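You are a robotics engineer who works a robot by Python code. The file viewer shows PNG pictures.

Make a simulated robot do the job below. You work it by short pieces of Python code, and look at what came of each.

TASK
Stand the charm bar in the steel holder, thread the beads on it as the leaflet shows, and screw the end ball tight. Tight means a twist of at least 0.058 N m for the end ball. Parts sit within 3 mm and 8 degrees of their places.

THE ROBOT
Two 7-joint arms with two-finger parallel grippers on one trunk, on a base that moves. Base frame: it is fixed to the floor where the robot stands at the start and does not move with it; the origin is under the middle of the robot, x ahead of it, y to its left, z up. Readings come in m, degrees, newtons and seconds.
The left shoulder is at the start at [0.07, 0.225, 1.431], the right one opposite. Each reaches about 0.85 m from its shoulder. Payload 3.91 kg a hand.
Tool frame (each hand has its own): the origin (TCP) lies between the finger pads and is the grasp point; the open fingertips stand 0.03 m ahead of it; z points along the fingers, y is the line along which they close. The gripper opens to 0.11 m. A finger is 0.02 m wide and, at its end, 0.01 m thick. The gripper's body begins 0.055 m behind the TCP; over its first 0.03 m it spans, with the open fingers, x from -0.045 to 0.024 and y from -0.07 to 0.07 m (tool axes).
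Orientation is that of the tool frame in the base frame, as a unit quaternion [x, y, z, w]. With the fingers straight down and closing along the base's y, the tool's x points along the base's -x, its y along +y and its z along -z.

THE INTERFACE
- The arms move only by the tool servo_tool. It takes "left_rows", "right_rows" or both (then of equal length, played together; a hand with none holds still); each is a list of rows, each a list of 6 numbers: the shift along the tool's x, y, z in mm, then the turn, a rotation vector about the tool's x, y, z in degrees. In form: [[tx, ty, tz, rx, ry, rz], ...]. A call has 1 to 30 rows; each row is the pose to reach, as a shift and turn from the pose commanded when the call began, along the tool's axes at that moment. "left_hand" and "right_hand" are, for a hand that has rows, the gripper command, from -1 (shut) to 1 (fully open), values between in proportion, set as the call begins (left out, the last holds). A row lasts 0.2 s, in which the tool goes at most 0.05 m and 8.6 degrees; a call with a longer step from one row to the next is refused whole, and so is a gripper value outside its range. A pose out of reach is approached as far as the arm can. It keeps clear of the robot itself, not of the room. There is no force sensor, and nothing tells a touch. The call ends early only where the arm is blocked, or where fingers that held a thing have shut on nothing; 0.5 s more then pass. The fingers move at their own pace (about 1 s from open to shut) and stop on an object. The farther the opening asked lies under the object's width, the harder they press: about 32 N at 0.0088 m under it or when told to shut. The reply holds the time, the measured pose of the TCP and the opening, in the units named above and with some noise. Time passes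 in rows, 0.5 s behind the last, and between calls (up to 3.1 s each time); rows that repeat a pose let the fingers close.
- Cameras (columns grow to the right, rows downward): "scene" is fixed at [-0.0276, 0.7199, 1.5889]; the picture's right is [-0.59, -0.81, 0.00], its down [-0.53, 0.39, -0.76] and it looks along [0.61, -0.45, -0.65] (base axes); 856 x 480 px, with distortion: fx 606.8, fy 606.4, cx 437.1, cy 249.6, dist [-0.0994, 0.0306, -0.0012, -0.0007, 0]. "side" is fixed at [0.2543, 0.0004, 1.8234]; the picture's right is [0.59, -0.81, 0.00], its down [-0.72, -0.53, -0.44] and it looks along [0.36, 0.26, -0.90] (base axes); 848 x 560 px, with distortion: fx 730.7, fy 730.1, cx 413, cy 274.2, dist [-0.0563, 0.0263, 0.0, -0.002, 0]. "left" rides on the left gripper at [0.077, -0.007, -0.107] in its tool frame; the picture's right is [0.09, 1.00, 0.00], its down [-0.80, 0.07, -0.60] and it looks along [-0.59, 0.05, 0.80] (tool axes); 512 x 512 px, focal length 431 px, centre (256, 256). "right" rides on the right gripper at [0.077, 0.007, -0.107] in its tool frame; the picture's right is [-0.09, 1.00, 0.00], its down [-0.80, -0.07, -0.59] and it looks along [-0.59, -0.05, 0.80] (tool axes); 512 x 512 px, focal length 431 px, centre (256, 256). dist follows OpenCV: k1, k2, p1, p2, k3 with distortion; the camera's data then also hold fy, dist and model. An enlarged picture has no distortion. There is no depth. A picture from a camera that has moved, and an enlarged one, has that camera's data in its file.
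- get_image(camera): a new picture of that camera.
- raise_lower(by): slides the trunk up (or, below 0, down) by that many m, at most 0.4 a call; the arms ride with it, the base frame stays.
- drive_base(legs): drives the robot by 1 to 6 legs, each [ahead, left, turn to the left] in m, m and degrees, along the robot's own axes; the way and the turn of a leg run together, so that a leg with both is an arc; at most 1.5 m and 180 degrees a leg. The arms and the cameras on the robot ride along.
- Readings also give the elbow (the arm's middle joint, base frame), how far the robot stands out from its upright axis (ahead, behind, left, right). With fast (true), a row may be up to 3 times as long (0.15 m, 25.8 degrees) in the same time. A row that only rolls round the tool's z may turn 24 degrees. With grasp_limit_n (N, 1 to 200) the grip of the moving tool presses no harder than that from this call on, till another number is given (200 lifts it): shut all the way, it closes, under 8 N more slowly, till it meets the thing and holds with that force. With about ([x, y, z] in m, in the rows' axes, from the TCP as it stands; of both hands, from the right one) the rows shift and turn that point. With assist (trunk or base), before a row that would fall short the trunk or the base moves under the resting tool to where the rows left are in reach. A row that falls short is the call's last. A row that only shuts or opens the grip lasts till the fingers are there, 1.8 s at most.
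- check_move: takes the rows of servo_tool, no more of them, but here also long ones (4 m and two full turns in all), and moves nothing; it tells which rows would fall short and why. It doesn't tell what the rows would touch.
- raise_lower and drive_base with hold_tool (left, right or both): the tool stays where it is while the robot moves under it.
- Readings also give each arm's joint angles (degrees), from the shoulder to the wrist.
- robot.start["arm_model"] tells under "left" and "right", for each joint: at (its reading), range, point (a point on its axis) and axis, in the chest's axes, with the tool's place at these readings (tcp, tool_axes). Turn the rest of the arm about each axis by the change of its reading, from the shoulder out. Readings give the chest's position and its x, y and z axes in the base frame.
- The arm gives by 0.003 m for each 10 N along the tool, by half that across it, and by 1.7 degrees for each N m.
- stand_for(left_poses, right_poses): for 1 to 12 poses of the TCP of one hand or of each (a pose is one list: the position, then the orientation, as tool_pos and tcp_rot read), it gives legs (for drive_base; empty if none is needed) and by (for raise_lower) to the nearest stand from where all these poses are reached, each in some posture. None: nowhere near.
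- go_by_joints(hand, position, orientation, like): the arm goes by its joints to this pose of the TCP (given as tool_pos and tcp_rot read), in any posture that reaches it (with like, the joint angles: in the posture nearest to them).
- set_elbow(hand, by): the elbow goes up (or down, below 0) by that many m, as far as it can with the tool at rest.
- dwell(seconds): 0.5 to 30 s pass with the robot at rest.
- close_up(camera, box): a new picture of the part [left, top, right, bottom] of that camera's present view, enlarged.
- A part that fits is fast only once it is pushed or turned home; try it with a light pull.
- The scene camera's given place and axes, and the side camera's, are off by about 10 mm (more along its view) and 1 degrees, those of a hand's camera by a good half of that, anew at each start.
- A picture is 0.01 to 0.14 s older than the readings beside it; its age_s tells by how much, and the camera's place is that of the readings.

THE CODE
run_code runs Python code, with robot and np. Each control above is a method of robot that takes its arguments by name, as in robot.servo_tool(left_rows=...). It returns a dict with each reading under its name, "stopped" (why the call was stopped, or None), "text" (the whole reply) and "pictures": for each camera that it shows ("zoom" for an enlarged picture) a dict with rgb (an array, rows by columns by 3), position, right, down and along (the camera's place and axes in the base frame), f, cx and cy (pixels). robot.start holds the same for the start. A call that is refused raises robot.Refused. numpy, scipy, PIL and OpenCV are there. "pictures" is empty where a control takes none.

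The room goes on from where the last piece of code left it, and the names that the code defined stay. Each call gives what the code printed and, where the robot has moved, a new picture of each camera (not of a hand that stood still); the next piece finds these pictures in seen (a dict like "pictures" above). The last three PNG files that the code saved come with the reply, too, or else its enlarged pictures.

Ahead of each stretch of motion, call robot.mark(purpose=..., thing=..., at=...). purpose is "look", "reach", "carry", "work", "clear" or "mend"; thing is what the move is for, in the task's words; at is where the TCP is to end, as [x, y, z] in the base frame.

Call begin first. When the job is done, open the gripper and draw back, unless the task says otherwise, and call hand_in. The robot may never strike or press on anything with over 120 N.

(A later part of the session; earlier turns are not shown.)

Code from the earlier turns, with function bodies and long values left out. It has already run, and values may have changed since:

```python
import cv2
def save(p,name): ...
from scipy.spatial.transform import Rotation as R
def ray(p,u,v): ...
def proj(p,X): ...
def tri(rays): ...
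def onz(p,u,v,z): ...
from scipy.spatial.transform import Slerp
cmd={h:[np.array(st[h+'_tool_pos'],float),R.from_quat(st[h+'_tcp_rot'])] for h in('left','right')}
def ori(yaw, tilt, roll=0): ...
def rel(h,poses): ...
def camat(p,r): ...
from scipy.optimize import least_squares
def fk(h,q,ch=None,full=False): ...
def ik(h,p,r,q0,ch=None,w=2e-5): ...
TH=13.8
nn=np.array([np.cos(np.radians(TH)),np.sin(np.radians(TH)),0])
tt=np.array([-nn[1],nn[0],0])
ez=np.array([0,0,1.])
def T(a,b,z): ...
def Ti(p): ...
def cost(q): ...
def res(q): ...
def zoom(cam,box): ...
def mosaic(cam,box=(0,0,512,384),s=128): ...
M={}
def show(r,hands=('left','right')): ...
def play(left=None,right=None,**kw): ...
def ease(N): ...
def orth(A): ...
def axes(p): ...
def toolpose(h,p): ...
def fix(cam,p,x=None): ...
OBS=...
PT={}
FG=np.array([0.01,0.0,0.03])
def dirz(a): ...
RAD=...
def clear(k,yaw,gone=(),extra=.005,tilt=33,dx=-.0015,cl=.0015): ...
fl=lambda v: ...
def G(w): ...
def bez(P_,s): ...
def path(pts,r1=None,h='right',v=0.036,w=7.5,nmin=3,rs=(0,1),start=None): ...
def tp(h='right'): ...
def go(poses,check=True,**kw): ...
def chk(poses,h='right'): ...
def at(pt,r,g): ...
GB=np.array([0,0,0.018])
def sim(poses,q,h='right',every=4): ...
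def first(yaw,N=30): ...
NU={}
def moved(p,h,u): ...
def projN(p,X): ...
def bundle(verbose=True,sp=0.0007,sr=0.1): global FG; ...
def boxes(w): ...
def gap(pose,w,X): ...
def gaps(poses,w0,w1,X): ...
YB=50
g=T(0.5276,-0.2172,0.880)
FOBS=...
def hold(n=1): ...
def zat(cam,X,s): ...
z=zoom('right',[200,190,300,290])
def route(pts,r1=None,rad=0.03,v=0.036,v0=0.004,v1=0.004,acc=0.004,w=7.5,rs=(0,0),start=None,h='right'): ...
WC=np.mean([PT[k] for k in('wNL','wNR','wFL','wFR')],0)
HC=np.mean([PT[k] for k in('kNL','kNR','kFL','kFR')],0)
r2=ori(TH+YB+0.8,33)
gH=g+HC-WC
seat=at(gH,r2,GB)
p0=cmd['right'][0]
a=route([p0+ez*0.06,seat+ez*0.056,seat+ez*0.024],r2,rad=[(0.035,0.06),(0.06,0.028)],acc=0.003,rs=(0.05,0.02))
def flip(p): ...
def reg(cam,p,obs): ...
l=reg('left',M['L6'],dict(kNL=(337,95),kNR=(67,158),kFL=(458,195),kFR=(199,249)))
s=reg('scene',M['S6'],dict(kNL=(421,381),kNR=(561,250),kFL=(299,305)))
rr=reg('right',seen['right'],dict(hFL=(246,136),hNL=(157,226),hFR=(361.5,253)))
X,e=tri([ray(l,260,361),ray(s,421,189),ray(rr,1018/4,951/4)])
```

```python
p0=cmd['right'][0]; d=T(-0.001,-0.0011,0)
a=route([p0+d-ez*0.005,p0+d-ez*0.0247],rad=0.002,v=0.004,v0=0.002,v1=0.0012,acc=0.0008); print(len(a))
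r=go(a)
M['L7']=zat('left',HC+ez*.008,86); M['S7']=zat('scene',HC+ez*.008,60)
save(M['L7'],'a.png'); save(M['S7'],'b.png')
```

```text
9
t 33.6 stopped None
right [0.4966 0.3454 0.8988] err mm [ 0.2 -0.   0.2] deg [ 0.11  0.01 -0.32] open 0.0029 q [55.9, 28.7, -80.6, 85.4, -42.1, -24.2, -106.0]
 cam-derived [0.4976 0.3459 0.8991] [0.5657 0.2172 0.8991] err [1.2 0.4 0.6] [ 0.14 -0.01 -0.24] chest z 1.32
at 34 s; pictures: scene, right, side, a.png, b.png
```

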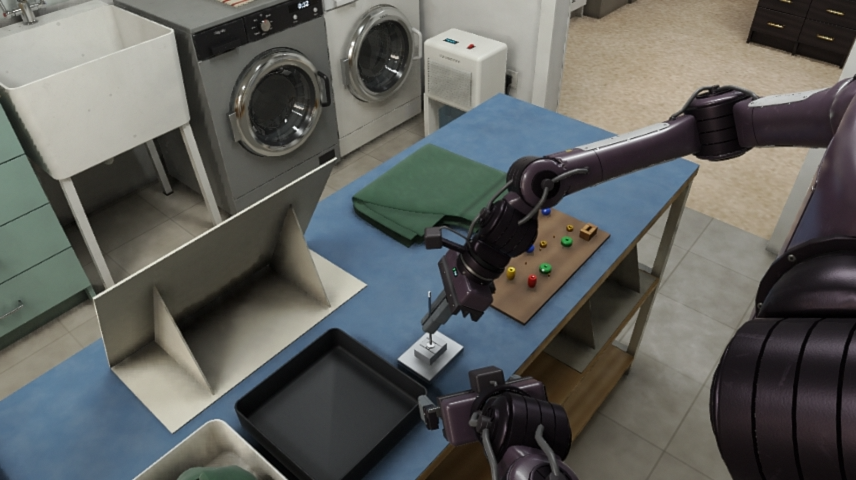

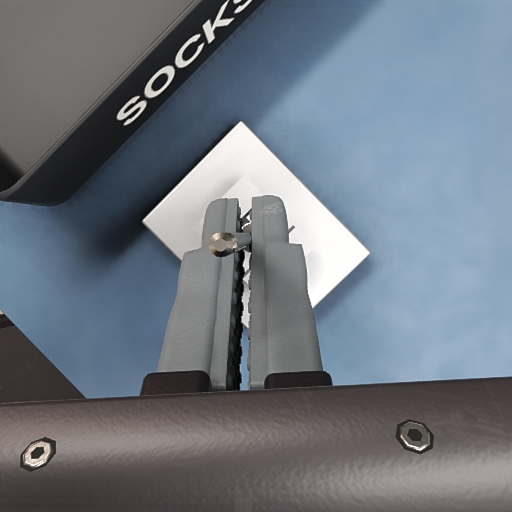

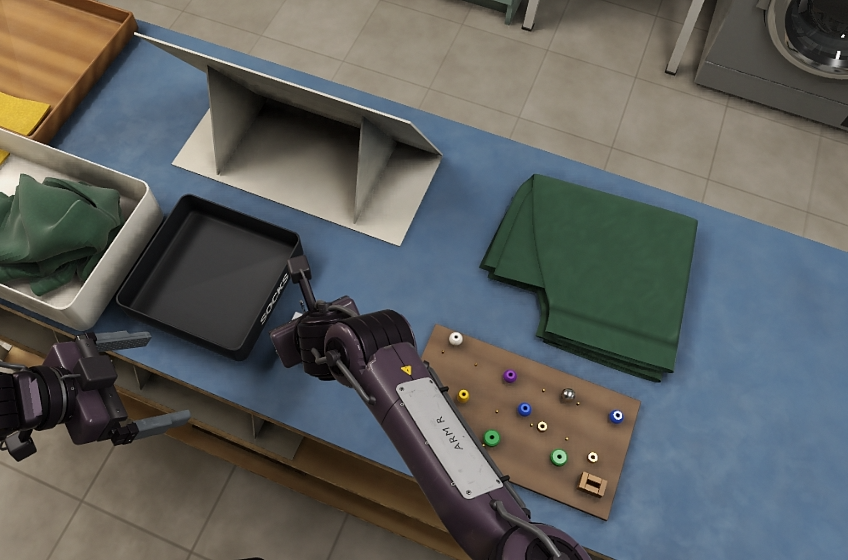

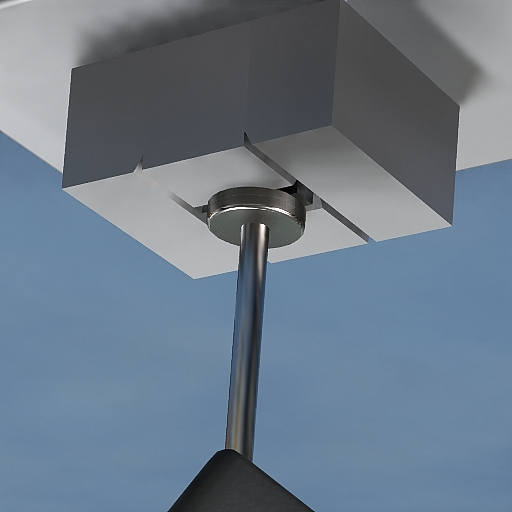

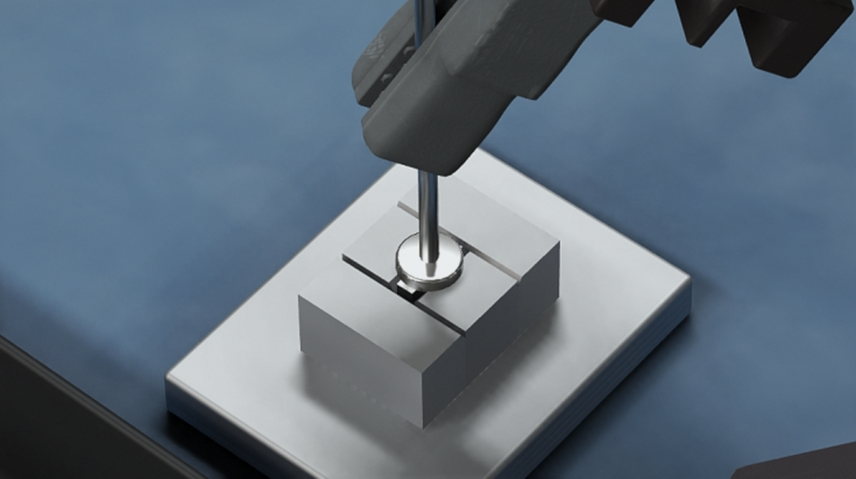

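```python
l=reg('left',M['L7'],dict(kNL=(332,125),kNR=(62,188),kFL=(453,226),kFR=(194,279)))
s=reg('scene',M['S7'],dict(kNL=(421,372),kNR=(561,241),kFL=(299,296)))
rr=reg('right',seen['right'],dict(hFL=(240.5,121),hNL=(142,221.5),hFR=(369.5,253)))
X,e=tri([ray(l,255.5,226),ray(s,429.5,257),ray(rr,1018/4,951/4)]); print((Ti(X)-Ti(HC))*1000,e)
for k in RAD: print(k,Ti(PT[k]))
V=lambda v,c: fix(c,moved(M[v],c,NU[v]))
p=V('R3','right')
for k,u0,u1,v,dz in(('green1',990,1129,715,-.002),('red',714,821,645,-.01),('blue1',1264,1386,437,-.007)):
    print(k,np.linalg.norm(onz(p,u0,v,PT[k][2]+dz)-onz(p,u1,v,PT[k][2]+dz)))
p=V('R4','right'); print(np.linalg.norm(onz(p,1141,664,PT['gold2'][2])-onz(p,1263.5,664,PT['gold2'][2])))
# board height from the feet of the pins and of the wooden rest
def zfrom(p,uv,xy):
    o,d=ray(p,*uv); t=((xy[:2]-o[:2])@d[:2])/(d[:2]@d[:2]); X=o+t*d; return X[2],np.linalg.norm(X[:2]-xy[:2])
print(zfrom(V('L1','left'),(236,17),PT['wNL']),zfrom(V('L1','left'),(305,61),PT['wFL']),zfrom(V('R0','right'),(1066,519),PT['wNL']),zfrom(V('R0','right'),(942,552),PT['wNR']))
print(zfrom(V('L2','left'),(1047,317),PT['kNL']),zfrom(V('L2','left'),(1103,183),PT['hNL']),PT['hNL'])
```

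```text
left shift [ 0.46 -0.2  -0.59] res [-0.7  0.1  0.8  0.7 -0.1 -0.9  0.1 -0. ]
scene shift [-0.19  0.04 -0.04] res [ 1.6  1.7 -1.  -0.4 -0.6 -1.3]
right shift [ 0.5   0.77 -0.12] res [ 0.1  0.2 -0.  -0.3 -0.  -0.3]
[ 0.4169 -0.529   2.4813] [0.0, 0.1, 0.1]
gold1 [ 0.5801 -0.129   0.8177]
gold2 [ 0.5655 -0.2076  0.8176]
blue1 [ 0.5934 -0.0978  0.8246]
blue2 [ 0.6336 -0.2225  0.8246]
white [0.6564 0.0317 0.8245]
purple [ 0.6323 -0.0621  0.8246]
green1 [ 0.5372 -0.0685  0.8206]
green2 [ 0.5475 -0.1641  0.8205]
red [ 0.535  -0.0185  0.8305]
yellow [ 0.577  -0.0104  0.8302]
ball [ 0.6372 -0.1492  0.8185]
green1 0.02325858478179547
red 0.018002515954767283
blue1 0.020038086514853823
0.014088196812595424
(np.float64(0.8092593136515362), np.float64(0.0001113917393840325)) (np.float64(0.8087970702087295), np.float64(0.0004172383872179763)) (np.float64(0.8093853179982472), np.float64(0.00037166615256735007)) (np.float64(0.8085102311176844), np.float64(9.814573593723853e-05))
(np.float64(0.8126227367880965), np.float64(6.618568634081813e-05)) (np.float64(0.8011018681833634), np.float64(4.712813450780033e-05)) [0.4569 0.3901 0.812 ]
at 34 s; pictures: none, as the robot has not moved
```

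```python
ZB=0.8087
RAD=dict(gold1=.007,gold2=.007,blue1=.010,blue2=.010,white=.010,purple=.010,green1=.0116,green2=.0116,red=.0083,yellow=.0083,ball=.0105)
def clear(k,yaw,gone=(),extra=.004,tilt=33,dx=-.0015,cl=.002):
    r=ori(TH+yaw,tilt); c0=PT[k].copy(); c0[2]=ZB+cl; c0=c0+dirz(TH+yaw)*dx
    g=np.array([[x,s*y,z] for x in np.linspace(0,.02,11) for y in np.linspace(RAD[k],RAD[k]+extra+.011,9) for z in np.linspace(0,-.03,16) for s in(-1,1)])
    W=c0+r.apply(g); best=[]
    for o in list(RAD)+['p%d'%i for i in range(1,10)]:
        if o==k or o in gone: continue
        top=PT[o][2]+(.0105 if o=='ball' else 0)
        d=np.hypot(np.clip(np.linalg.norm(W[:,:2]-PT[o][:2],axis=1)-RAD.get(o,.0017),0,None),np.clip(W[:,2]-top,0,None)).min(); best.append((round(d*1000,1),o))
    Wt=np.c_[W@nn,W@tt,W[:,2]]; lo=np.array([.517,-.2343,0]); hi=np.array([.539,-.2001,.8263])
    best.append((round(np.linalg.norm(np.clip(lo-Wt,0,None)+np.clip(Wt-hi,0,None),axis=1).min()*1000,1),'rest'))
    b=min(best); return '%s:%s'%(b[0],b[1])
ORDER=['gold2','blue1','green2','red','white','gold1','green1','blue2']
for i,k in enumerate(ORDER):
    print(k,' '.join('%d=%s'%(y,clear(k,y,ORDER[:i])) for y in(0,10,20,30,45,60,75,90)))
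LC=np.array([-0.0097,0,0.0276])
def grasp(k,yaw,cl,dx=0.0015):
    r=ori(TH+yaw,33); c=PT[k].copy(); c[2]=ZB+cl; return at(c-dirz(TH+yaw)*dx,r,LC),r
pg,rg_=grasp('gold2',10,0.0017); p0=cmd['right'][0]
a=route([p0-dirz(TH+50.8)*0.06,pg+ez*0.06,pg+ez*0.008],rg_,rad=[(0.035,0.05),(0.08,0.035)],rs=(0.04,0.02)); print(len(a))
for Y in(75,90,100):
    rT=ori(TH+Y,33); top=at(HC+ez*0.13,rT,LC)
    b=route([pg+ez*0.06,top+ez*0.02,top-ez*.125],rT,start=a[-1],rs=(0.04,0.16)); print(Y,chk(a+b))
```

```text
gold2 0=11.8:green2 10=11.0:rest 20=9.0:rest 30=6.4:rest 45=2.4:rest 60=1.7:rest 75=2.3:rest 90=4.5:rest
blue1 0=2.3:gold1 10=5.1:gold1 20=8.5:gold1 30=11.8:gold1 45=11.2:p5 60=11.4:p5 75=12.6:p6 90=9.6:p6
green2 0=9.4:rest 10=7.8:rest 20=8.5:rest 30=11.3:p7 45=8.1:p7 60=4.6:p7 75=2.2:p7 90=2.1:p7
red 0=15.1:green1 10=14.7:green1 20=13.7:green1 30=13.6:green1 45=11.9:yellow 60=7.4:yellow 75=7.3:yellow 90=10.4:yellow
white 0=16.3:p2 10=14.5:p2 20=12.1:p2 30=9.2:p2 45=4.1:p2 60=0.0:p2 75=0.2:p2 90=3.1:p2
gold1 0=0.0:p6 10=0.0:p6 20=0.0:p6 30=0.2:p6 45=2.1:p6 60=3.6:p6 75=4.7:p6 90=6.4:p6
green1 0=7.8:p4 10=5.8:p4 20=4.0:p4 30=2.4:p4 45=0.1:p4 60=0.0:p4 75=0.0:p4 90=1.1:p4
blue2 0=29.4:p9 10=28.8:p9 20=27.5:p9 30=26.3:p9 45=27.8:p9 60=32.5:p9 75=37.9:p9 90=41.0:p9
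21
75 every row is in reach
90 every row is in reach
100 every row is in reach
at 34 s; pictures: scene, side
```

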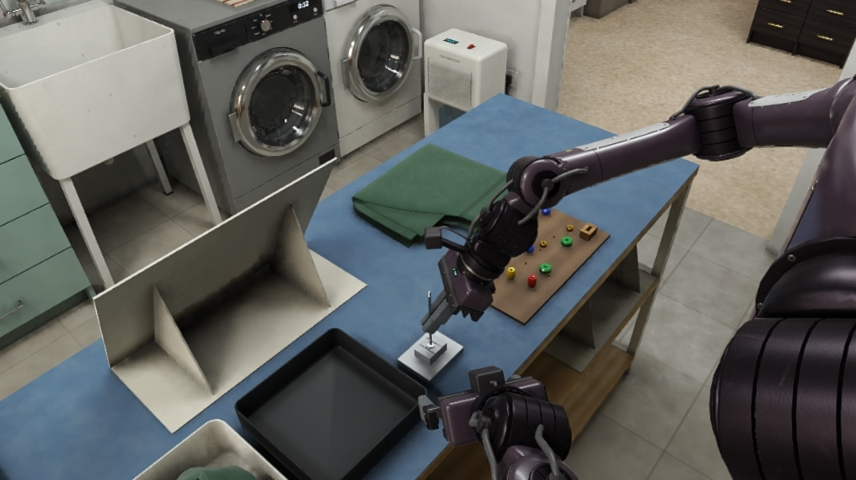

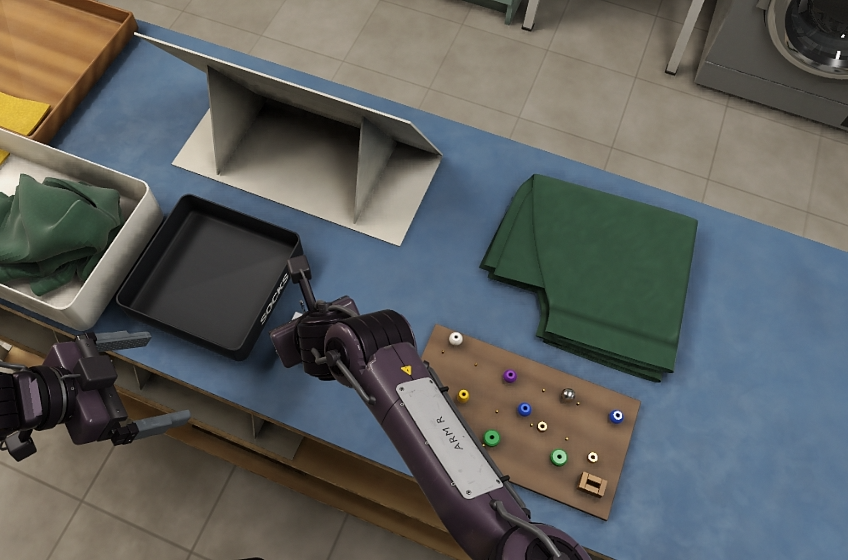

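```python
p0=cmd['right'][0]
robot.mark(purpose='clear',thing='charm bar',at=fl(p0))
r=go(hold(),check=False,right_hand=G(0.024))
M['R8']=mosaic('right',(128,100,384,356)); save(M['R8'],'a.png')
BAR=np.linspace(HC,HC+ez*.123,40)
pg,rg_=grasp('gold2',20,0.0017)
a=route([p0-dirz(TH+50.8)*0.06,pg+ez*0.06,pg+ez*0.008],rg_,rad=[(0.035,0.05),(0.08,0.035)],rs=(0.04,0.02)); gaps(a,.024,.024,BAR)
robot.mark(purpose='reach',thing='gold bead',at=fl(pg))
r=go(a)
M['R9']=mosaic('right',(0,0,512,384)); save(M['R9'],'d.png')
M['S9']=zat('scene',PT['gold2'],70); save(M['S9'],'b.png')
M['L9']=zat('left',HC+ez*.12,86); M['S9t']=zat('scene',HC+ez*.07,80); M['D9']=zat('side',HC+ez*.06,92); save(M['L9'],'c.png')
```

```text
t 34.4 stopped None
right [0.4969 0.3449 0.899 ] err mm [ 0.5 -0.5  0.4] deg [ 0.06  0.1  -0.3 ] open 0.0239 q [55.9, 28.7, -80.5, 85.4, -42.2, -24.2, -105.9]
 cam-derived [0.498  0.3454 0.8992] [0.566  0.2167 0.8992] err [ 1.6 -0.   0.7] [ 0.11  0.04 -0.25] chest z 1.32
gaps [11, 11, 19, 33, 50, 70, 92, 120, 153, 184, 210, 238, 268, 295, 320, 342, 359, 369, 371, 371, 371]
t 39.5 stopped None
right [ 0.5927 -0.0714  0.8479] err mm [1.  0.  1.1] deg [ 0.1   0.02 -0.19] open 0.0239 q [44.1, 69.2, -78.6, 79.3, -23.5, 0.2, -106.6]
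 cam-derived [ 0.5929 -0.0724  0.8465] [ 0.5585 -0.2117  0.8465] err [ 1.2 -1.  -0.3] [ 0.2  -0.03 -0.23] chest z 1.3207
at 40 s; pictures: scene, right, side, a.png, b.png, c.png
```

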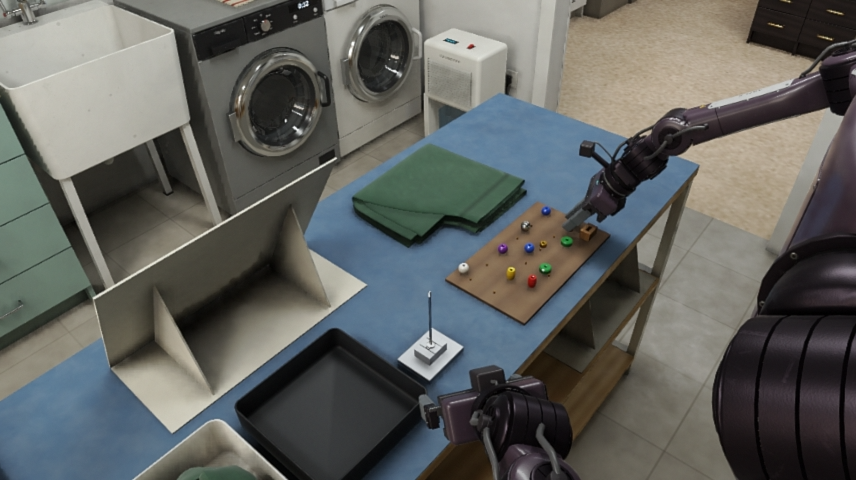

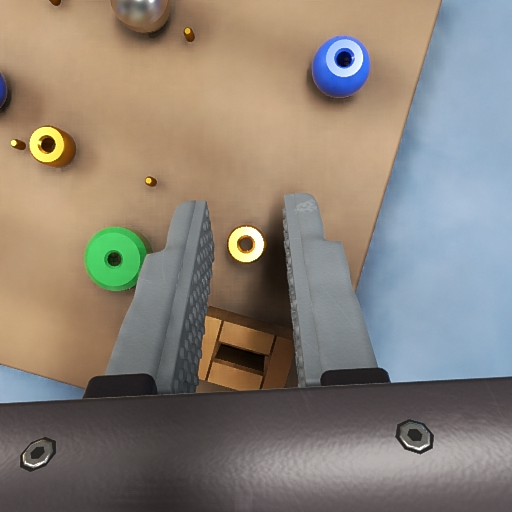

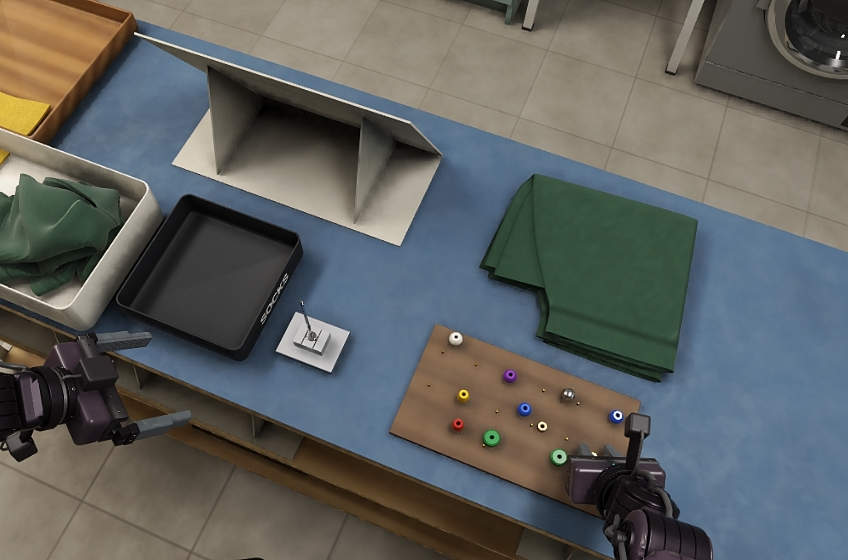

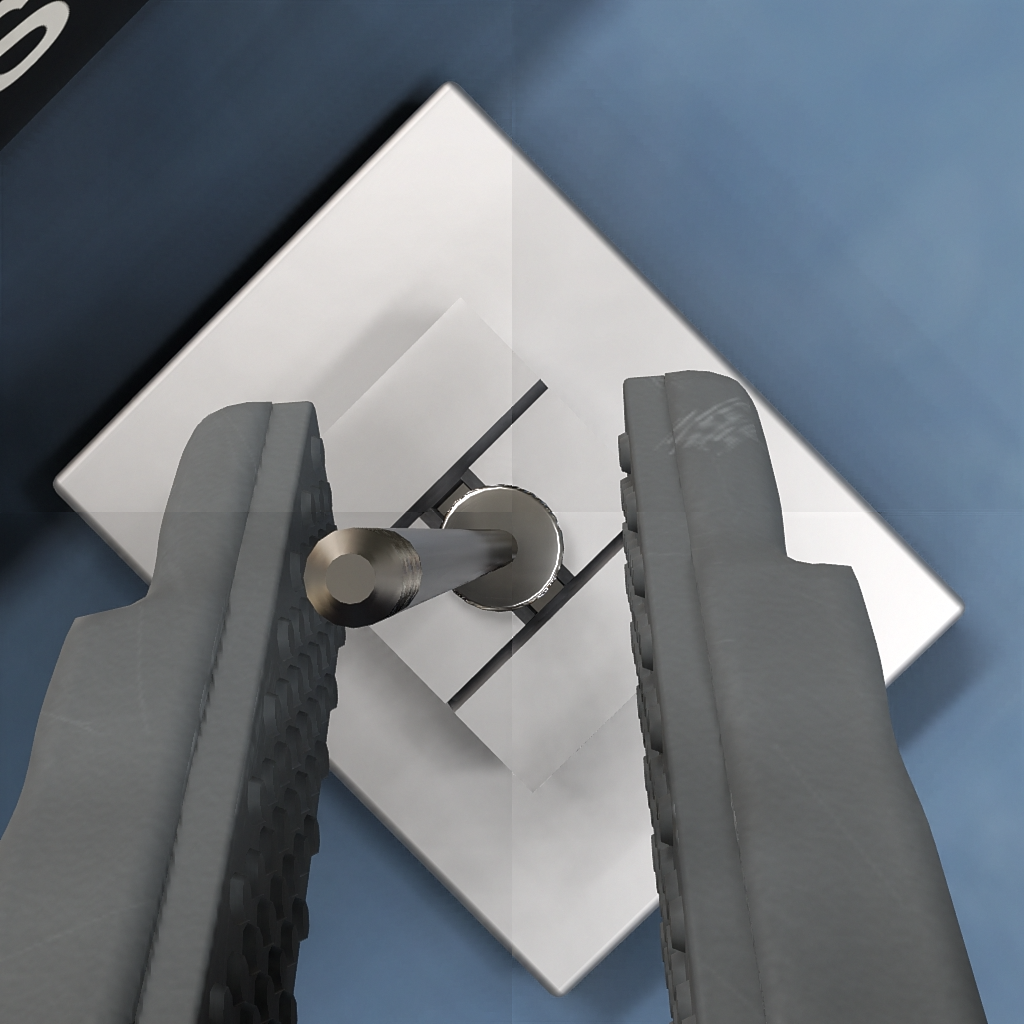

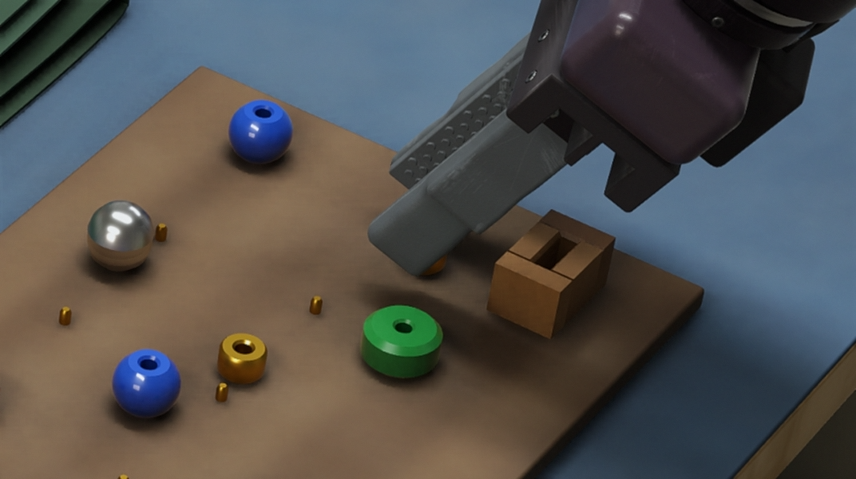

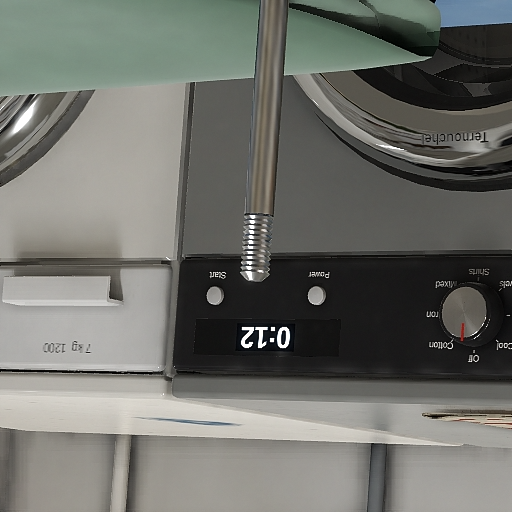

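View /workdir/runs/start0/d.png

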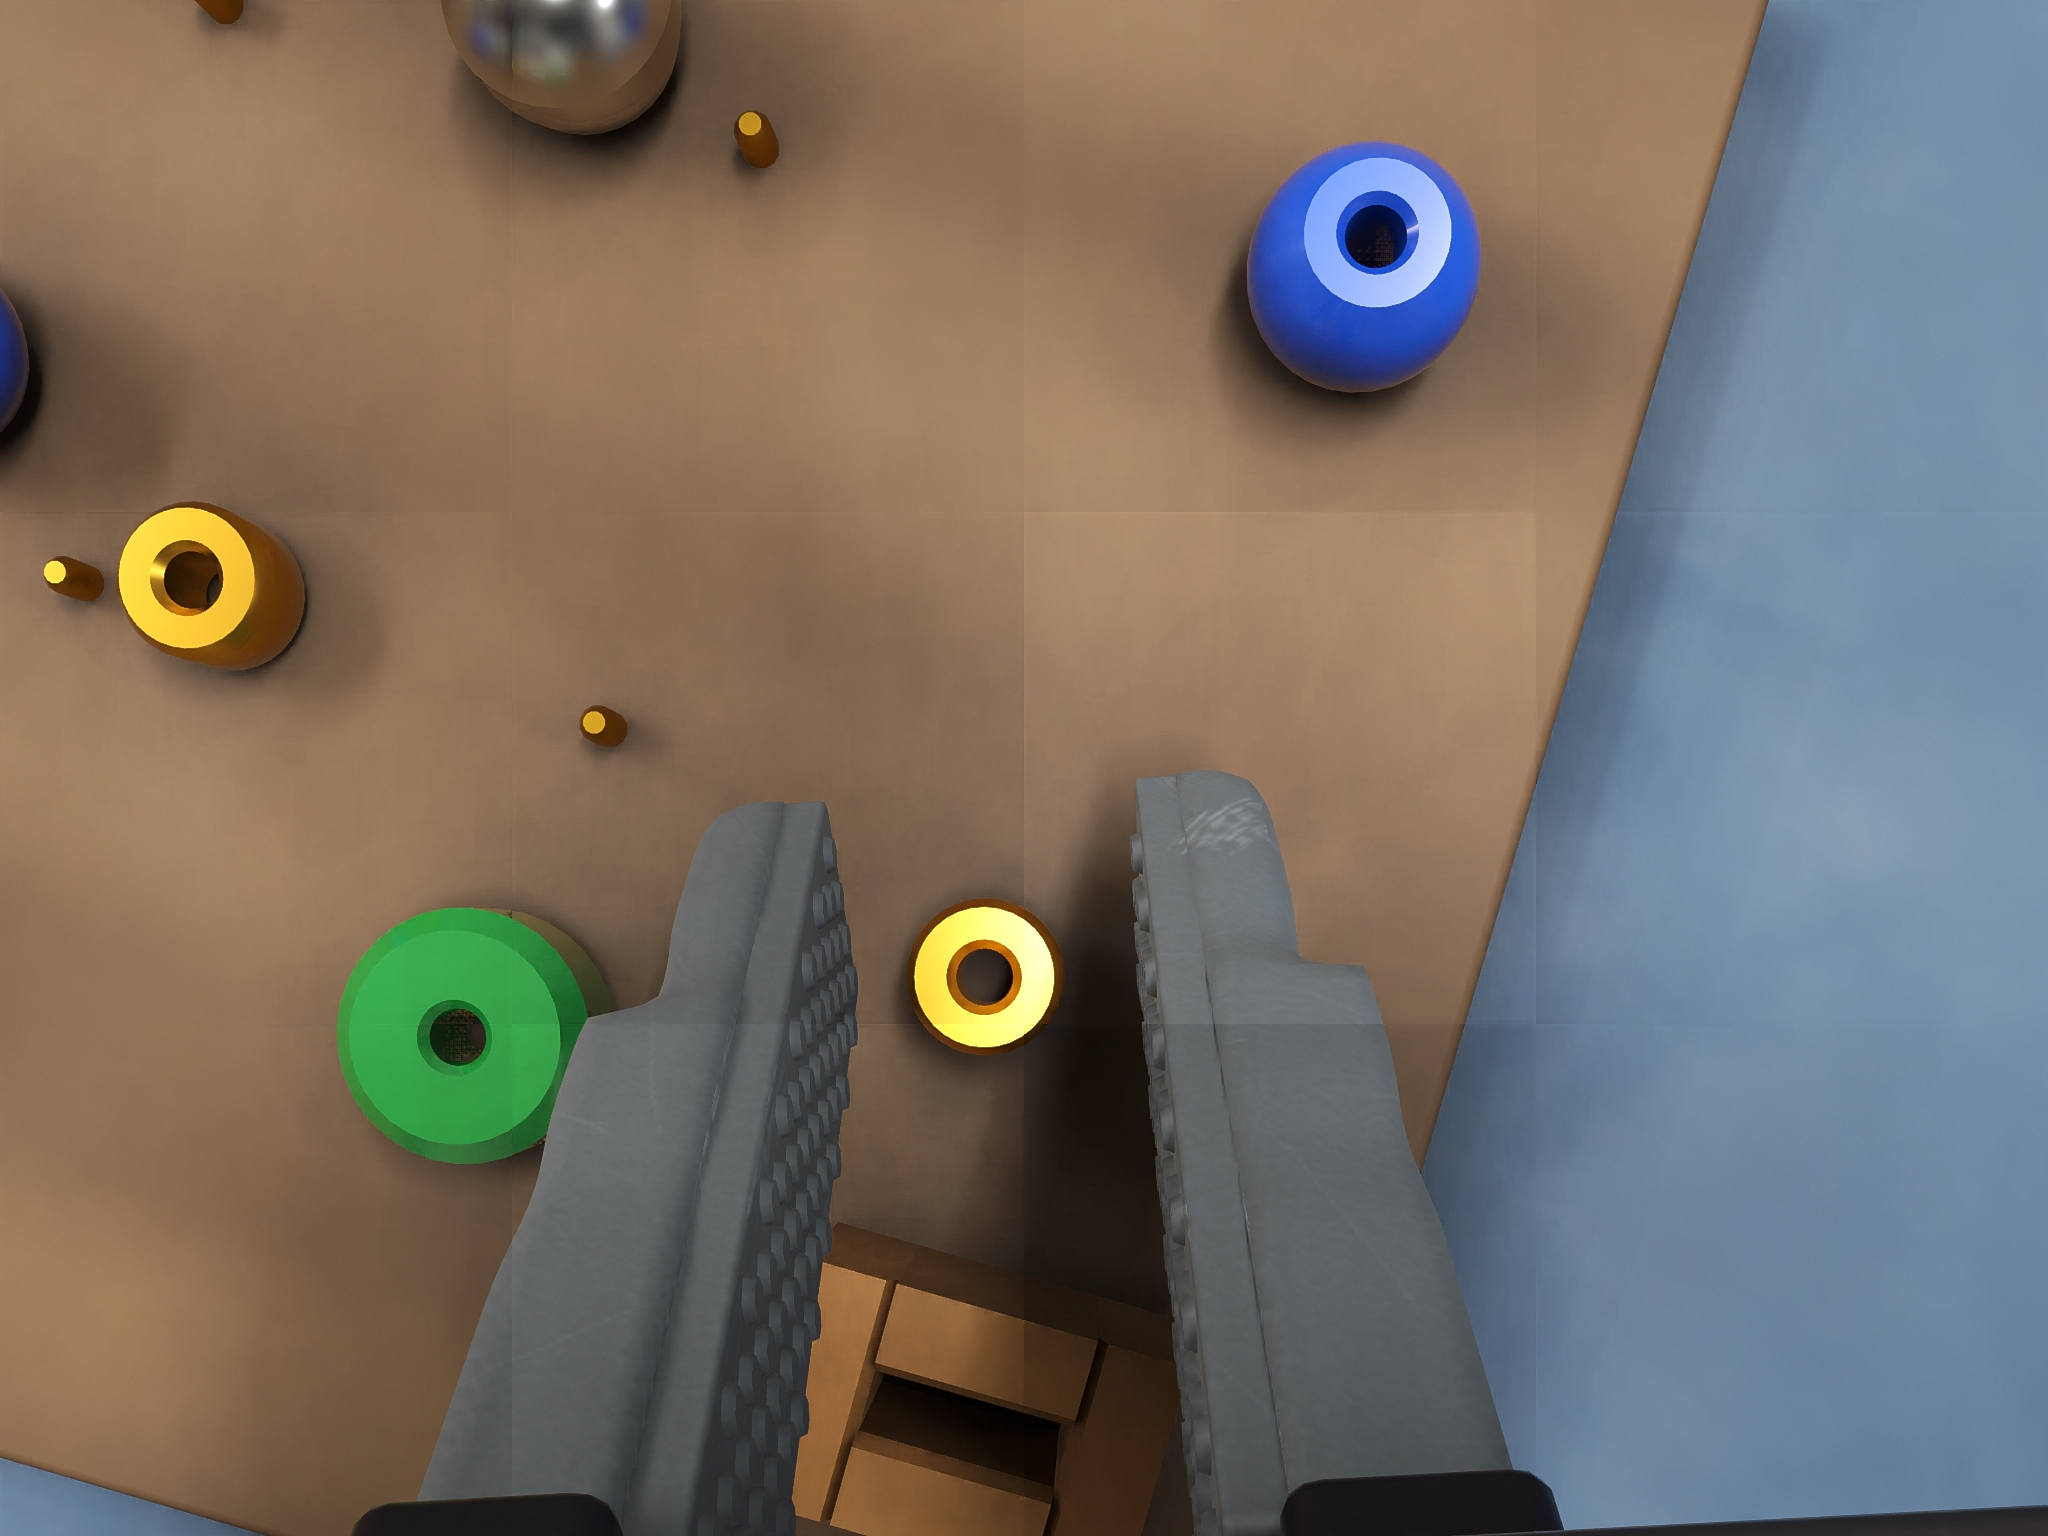

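```python
OBS['R8']=('right',dict(hFL=(449,82),hNL=(53,486),hFR=(964,608),hNR=(559,996),kFL=(461,298),kNR=(535,792),tip2=(350,579),flange2=(500,548)))
OBS['R9']=('right',dict(p9=(750,123.5),p6=(55,572),p7=(594,722),gold1=(192,580),green2=(458,1037),gold2=(984.5,977),blue2=(1376,236)))
OBS['L9']=('left',dict(tip2=(255,282)))
OBS['L7']=('left',dict(kNL=(332,125),kNR=(62,188),kFL=(453,226),kFR=(194,279)))
OBS['S9']=('scene',dict(blue2=(262,111),gold1=(243,346),green2=(402,326),blue1=(148,362),p7=(316,299),p8=(65,310),p6=(222,386),p9=(161,226),wNR=(615,237),wFL=(495,260),wNL=(559,296),wFR=(553,209)))
OBS['S0e'][1].pop('wNL')
FOBS+=[('R9','right','right','R9',1,-1,.01195,(826,802)),('R9','right','right','R9',1,1,.01195,(1136,779)),('S9','scene','right','R9',1,1,.01195,(389,171))]
bundle(['p5','gold2','tip2','flange2','kNL'])
HC=np.mean([PT[k] for k in('kNL','kNR','kFL','kFR')],0); ZB=PT['p5'][2]-0.005; print(Ti(HC),ZB)
a,b=toolpose('right',moved(M['R9'],'right',NU['R9']))
LC=np.array([-FG[0],0,FG[2]]); lc=a+b.apply(LC); d=PT['gold2']-lc
print('LC height',lc[2]-ZB,'bead ahead',d@dirz(TH+20),'left',d@dirz(TH+110),'true-cmd',(a-cmd['right'][0])*1000,(b*cmd['right'][1].inv()).as_rotvec(degrees=True))
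```

```text
scene [-4.43  0.58 -6.23] [ 0.04 -0.33 -0.03] sd [1.3 1.3 1.5]
side [ 2.19 -7.86  2.77] [ 0.52  0.26 -0.42] sd [3.  3.3 1.4]
left [ 5.5   0.44 -4.34] [ 0.11  0.13 -0.04] sd [0.3 0.5 0.7]
right [ 1.51 -5.75  7.48] [ 0.45  0.4  -0.25] sd [0.2 0.5 0.7]
finger [0.0097 0.0009 0.0281] sd [0.0001 0.0001 0.0007] cost 99.56921466920431
   L0 [-0.2 -1.3  0.4] [-0.    0.07  0.01]
   L1 [-0.5 -0.4  0.3] [ 0.   -0.04 -0.08]
   L2 [-0.2  0.6  0.4] [ 0.01 -0.05  0.05]
   L7 [-0.  -0.1 -0.2] [-0.01  0.02  0.01]
   L9 [-0.1 -0.3  0. ] [-0.    0.   -0.02]
   R0 [ 0.2  0.6 -0.3] [ 0.01  0.01 -0.02]
   R1 [ 0.6  0.1 -0.9] [-0.03  0.01 -0.03]
   R2 [0.1 0.  0.4] [-0.02 -0.01  0.03]
   R3 [ 0.   0.  -0.6] [-0.01 -0.01  0.03]
   R4 [-0.2 -0.2  0. ] [-0.   -0.01 -0.03]
   R8 [ 0.2  0.7 -0.2] [-0.   -0.01 -0.01]
   R9 [0.  0.  0.4] [-0.01  0.01  0.05]
rms 0.8736558136099676 [(('S0d', 'bFL'), array([-0.1, -3.9])), (('S9', 'wFL'), array([-0.6,  2.9])), (('S9', 'wNL'), array([ 0.7, -2.5])), (('S0d', 'gold2'), array([-0.1,  2.5])), (('S0d', 'blue1'), array([-0. ,  2.3]))]
p5 [ 0.5773 -0.0624  0.8133] [0.4 0.4 0.7]
gold2 [ 0.5655 -0.2075  0.8172] [0.4 0.4 0.7]
tip2 [0.5721 0.2255 0.954 ] [0.5 0.4 1. ]
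flange2 [0.5728 0.2251 0.846 ] [0.4 0.4 0. ]
kNL [0.5552 0.2478 0.8301] [0.4 0.4 0.7]
[0.5721 0.2257 0.8301] 0.8082779009219275
LC height 0.009848143419673216 bead ahead 0.0007310774502178393 left 0.0014599334041875353 true-cmd [ 1.2047 -0.9328  0.1231] [ 0.1898 -0.0281 -0.1823]
at 40 s; pictures: none, as the robot has not moved
```

```python
def circ(p,u,v,r0,dr=5,arcs=None,it=3):
    im=cv2.GaussianBlur(p['rgb'].astype('f4'),(0,0),0.8)
    A=np.radians(np.arange(0,360,4.0) if arcs is None else np.concatenate([np.arange(a,b,3.0) for a,b in arcs]))
    for _ in range(it):
        rr=np.arange(r0-dr,r0+dr,0.25); X=u-.5+np.outer(np.cos(A),rr); Y=v-.5+np.outer(np.sin(A),rr)
        S_=cv2.remap(im,X.astype('f4'),Y.astype('f4'),cv2.INTER_LINEAR); g_=np.linalg.norm(S_[:,4:]-S_[:,:-4],axis=2); rb=rr[g_.argmax(1)+2]
        x,y=u+rb*np.cos(A),v+rb*np.sin(A)
        s=least_squares(lambda q:np.hypot(x-q[0],y-q[1])-q[2],[u,v,r0],loss='cauchy',f_scale=.7); u,v,r0=s.x; dr=max(3,dr*.6)
    return np.array([u,v,r0,np.median(abs(s.fun))])
def descend(d,h,**kw):
    p0=cmd['right'][0]
    return go(route([p0+d-ez*min(h*.5,0.004),p0+d-ez*h],rad=0.002,v=0.004,v0=0.002,v1=0.0012,acc=0.0008),**kw)
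r=descend(dirz(TH+20)*-0.0008+dirz(TH+110)*0.00146,0.0081)
z=zoom('right',[203,201,289,287]); save(z,'a.png')
r=go(hold(),check=False,right_hand=-1,grasp_limit_n=12)
z=zoom('right',[203,201,289,287]); save(z,'b.png'); M['g1']=z
```

```text
t 40.6 stopped None
right [ 0.5902 -0.0717  0.8389] err mm [-0.  -1.1  0.2] deg [ 0.19  0.01 -0.02] open 0.0239 q [43.4, 68.4, -78.9, 78.3, -22.6, 0.4, -106.9]
 cam-derived [ 0.5913 -0.0712  0.8397] [ 0.5573 -0.2102  0.8397] err [ 1.1 -0.5  1. ] [ 0.14  0.02 -0.07] chest z 1.3207
t 42.7 stopped None
right [ 0.5913 -0.0708  0.8398] err mm [ 1.1 -0.2  1.1] deg [ 0.05 -0.03  0.05] open 0.0133 q [43.4, 68.4, -78.9, 78.4, -22.5, 0.1, -107.0]
 cam-derived [ 0.5918 -0.07    0.84  ] [ 0.558  -0.2091  0.84  ] err [1.6 0.7 1.3] [ 0.12 -0.11 -0.04] chest z 1.3207
at 43 s; pictures: scene, right, side, a.png, b.png
```

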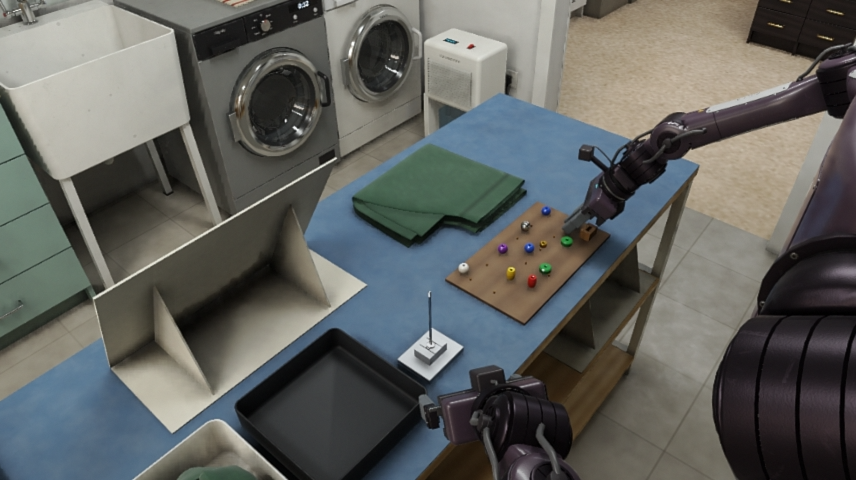

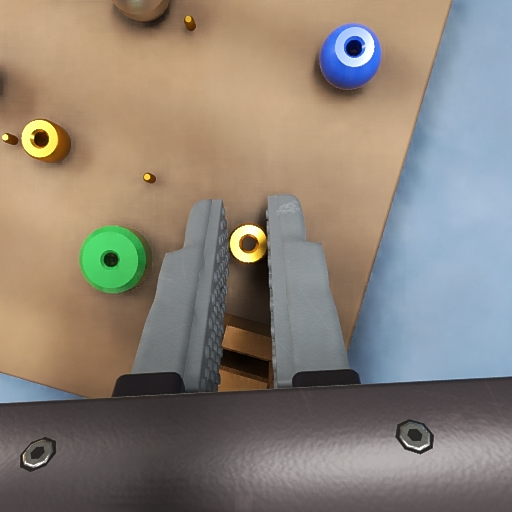

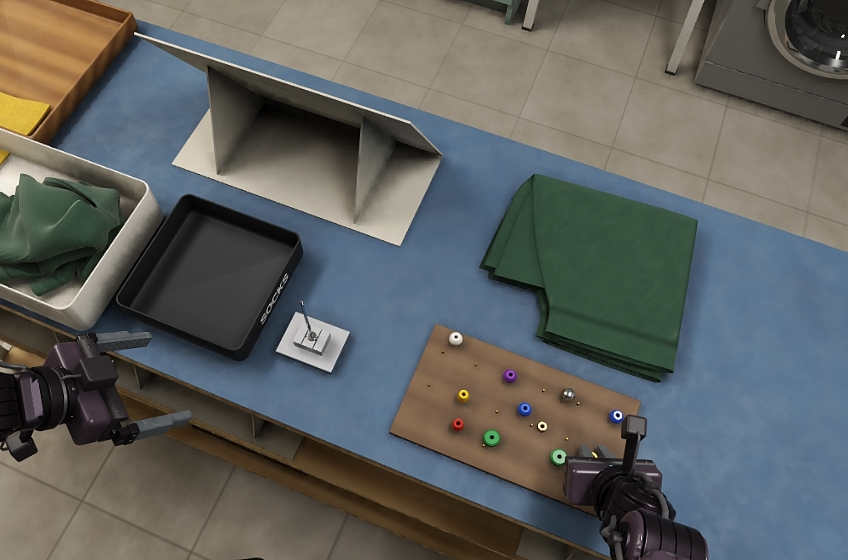

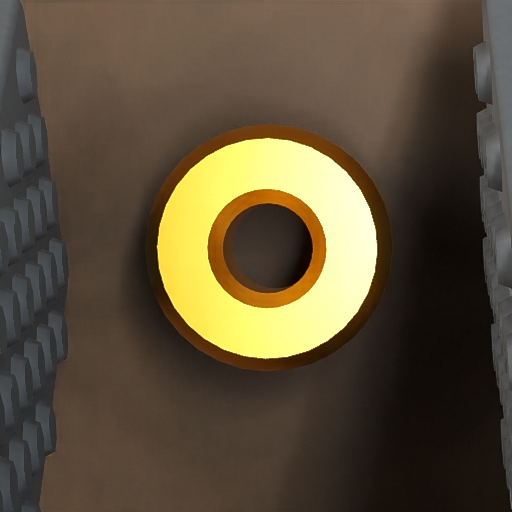

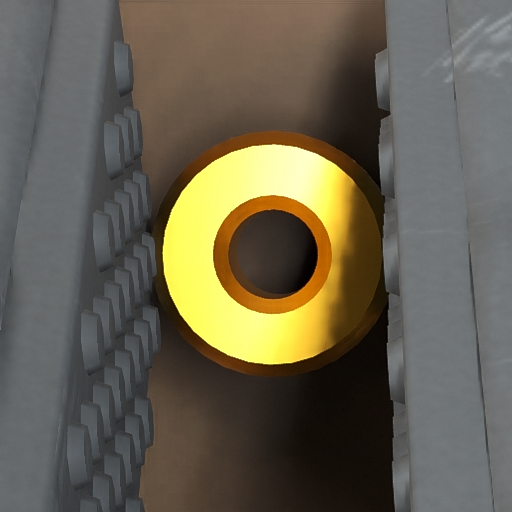

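```python
TIP=PT['tip2'].copy(); YT=90; rT=ori(TH+YT,33); BIAS=np.array([0.0008,0.0002,0.0005])
def measure_held(k,z,guess=(272,254),r0=59):
    global held,heldtop
    c=circ(z,*guess,r0,dr=7); a,b=toolpose('right',z); f_=fix('right',z)
    dz=(cmd['right'][0][2]+0.0005)-a[2]     # trust the commanded height over one noisy reading
    X=onz(f_,c[0],c[1],PT[k][2]+0.0005-dz); heldtop=b.inv().apply(X-a); X[2]=ZB-dz; held=b.inv().apply(X-a); print('hole',c,'held',held*1000)
def carry(thing,zseat,gapz=0.005):
    p0=cmd['right'][0]; top=at(TIP+ez*gapz,rT,held)-BIAS
    w1=p0+ez*0.07; w2=top+ez*0.022; u=(w2-w1); u[2]=0; u/=np.linalg.norm(u)
    a=route([w1,w2-u*0.09,w2,top],rT,rad=[(0.04,0.06),(0.1,0.045),(0.045,0.018)],acc=0.004,v0=0.004,v1=0.003,rs=(0.03,0.015)); print(len(a))
    robot.mark(purpose='carry',thing=thing,at=fl(top+ez*(zseat-TIP[2]-gapz)))
    r=go(a); look(); return r
def look(zc=0.004):
    global zr,zl
    zr=zoom('right',[203,201,289,287]); zl=zat('left',TIP+ez*zc,86); save(np.hstack([zr['rgb'],zl['rgb']]),'a.png')
measure_held('gold2',M['g1'])
ZS=HC[2]+0.003
r=carry('gold bead',ZS)
```

```text
hole [272.3862 254.6918  59.3534   0.2361] held [-10.0553  -0.0154  30.4041]
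22
t 47.8 stopped None
right [0.5036 0.3484 0.9902] err mm [0.6 1.  0.8] deg [-0.33  0.17  0.07] open 0.0133 q [72.8, 25.3, -81.9, 75.6, -62.3, 7.2, -132.9]
 cam-derived [0.5042 0.3501 0.9905] [0.5731 0.2197 0.9905] err [1.2 2.7 1. ] [-0.1   0.24  0.04] chest z 1.32
at 48 s; pictures: scene, right, side, a.png
```

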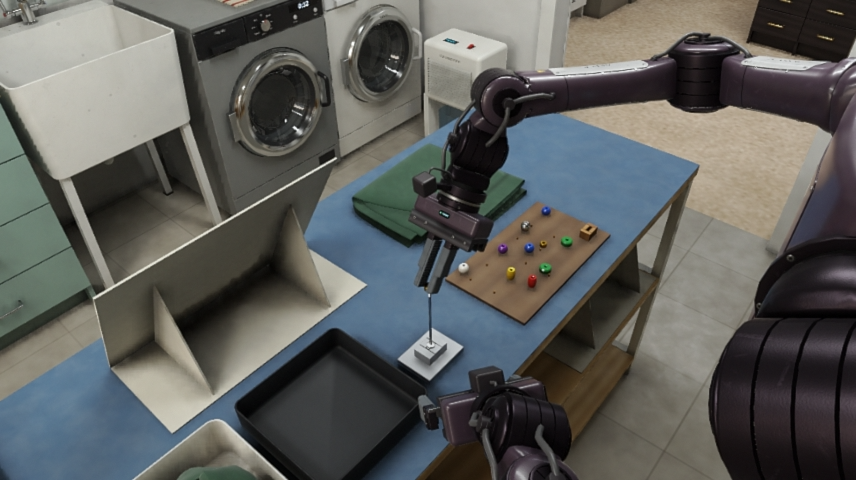

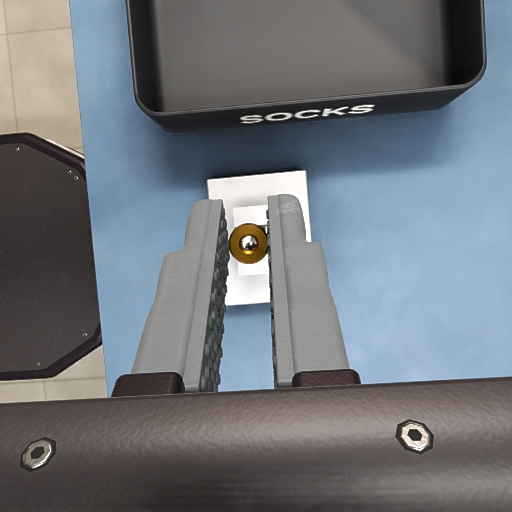

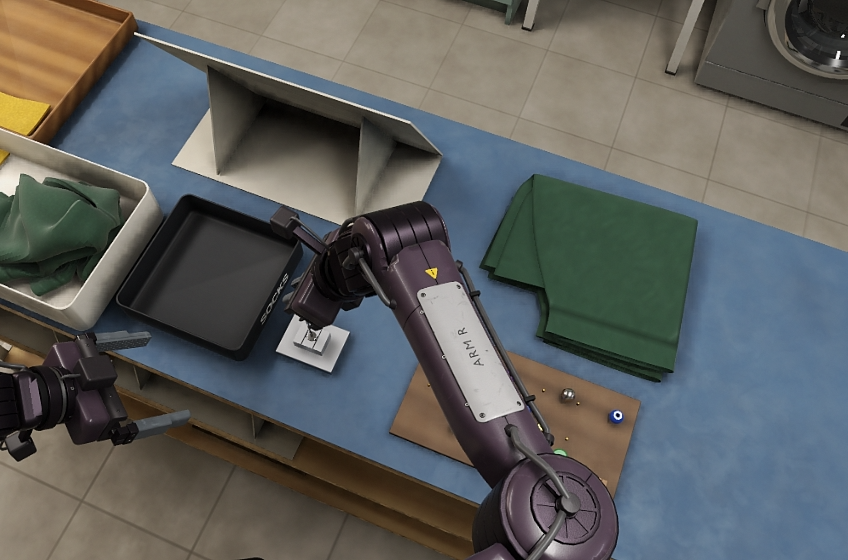

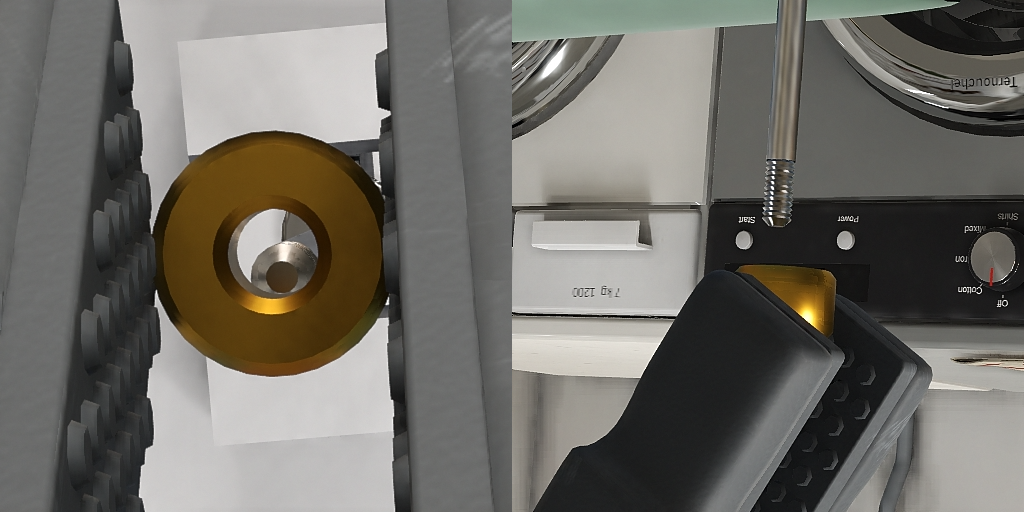

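```python
def offset(tipuv,holeuv,gapz=0.005,hr=59):
    c=circ(zr,*holeuv,hr,dr=5); t=circ(zr,*tipuv,16,dr=4); print('hole',c,'tip',t)
    if np.hypot(*(t[:2]-tipuv))>3: t=tipuv
    if np.hypot(*(c[:2]-holeuv))>3: c=holeuv
    a,b=toolpose('right',zr); f_=fix('right',zr)
    B=onz(f_,c[0],c[1],(a+b.apply(heldtop))[2]); Tp=onz(f_,t[0],t[1],(a+b.apply(held))[2]-gapz); d=Tp-B; d[2]=0; print('offset',Ti(d)*1000); return d
d=offset((282,277),(272.4,254.2),0.0053)
AX=cmd['right'][0]+d+rT.apply(held)   # commanded place of the bead's bottom over the tip
r=descend(d,0.017); look(0)
```

```text
hole [272.2875 254.5482  59.5574   0.2048] tip [282.0615 277.0875  15.9634   0.0164]
offset [-0.4209 -1.794   0.    ]
t 49.7 stopped None
right [0.5036 0.347  0.9732] err mm [0.6 1.5 0.8] deg [0.19 0.08 0.03] open 0.0133 q [71.2, 25.4, -82.8, 74.5, -60.2, 7.2, -134.7]
 cam-derived [0.505  0.3467 0.9742] [0.5732 0.2162 0.9742] err [2.1 1.2 1.8] [0.27 0.21 0.1 ] chest z 1.32
at 50 s; pictures: scene, right, side, a.png
```

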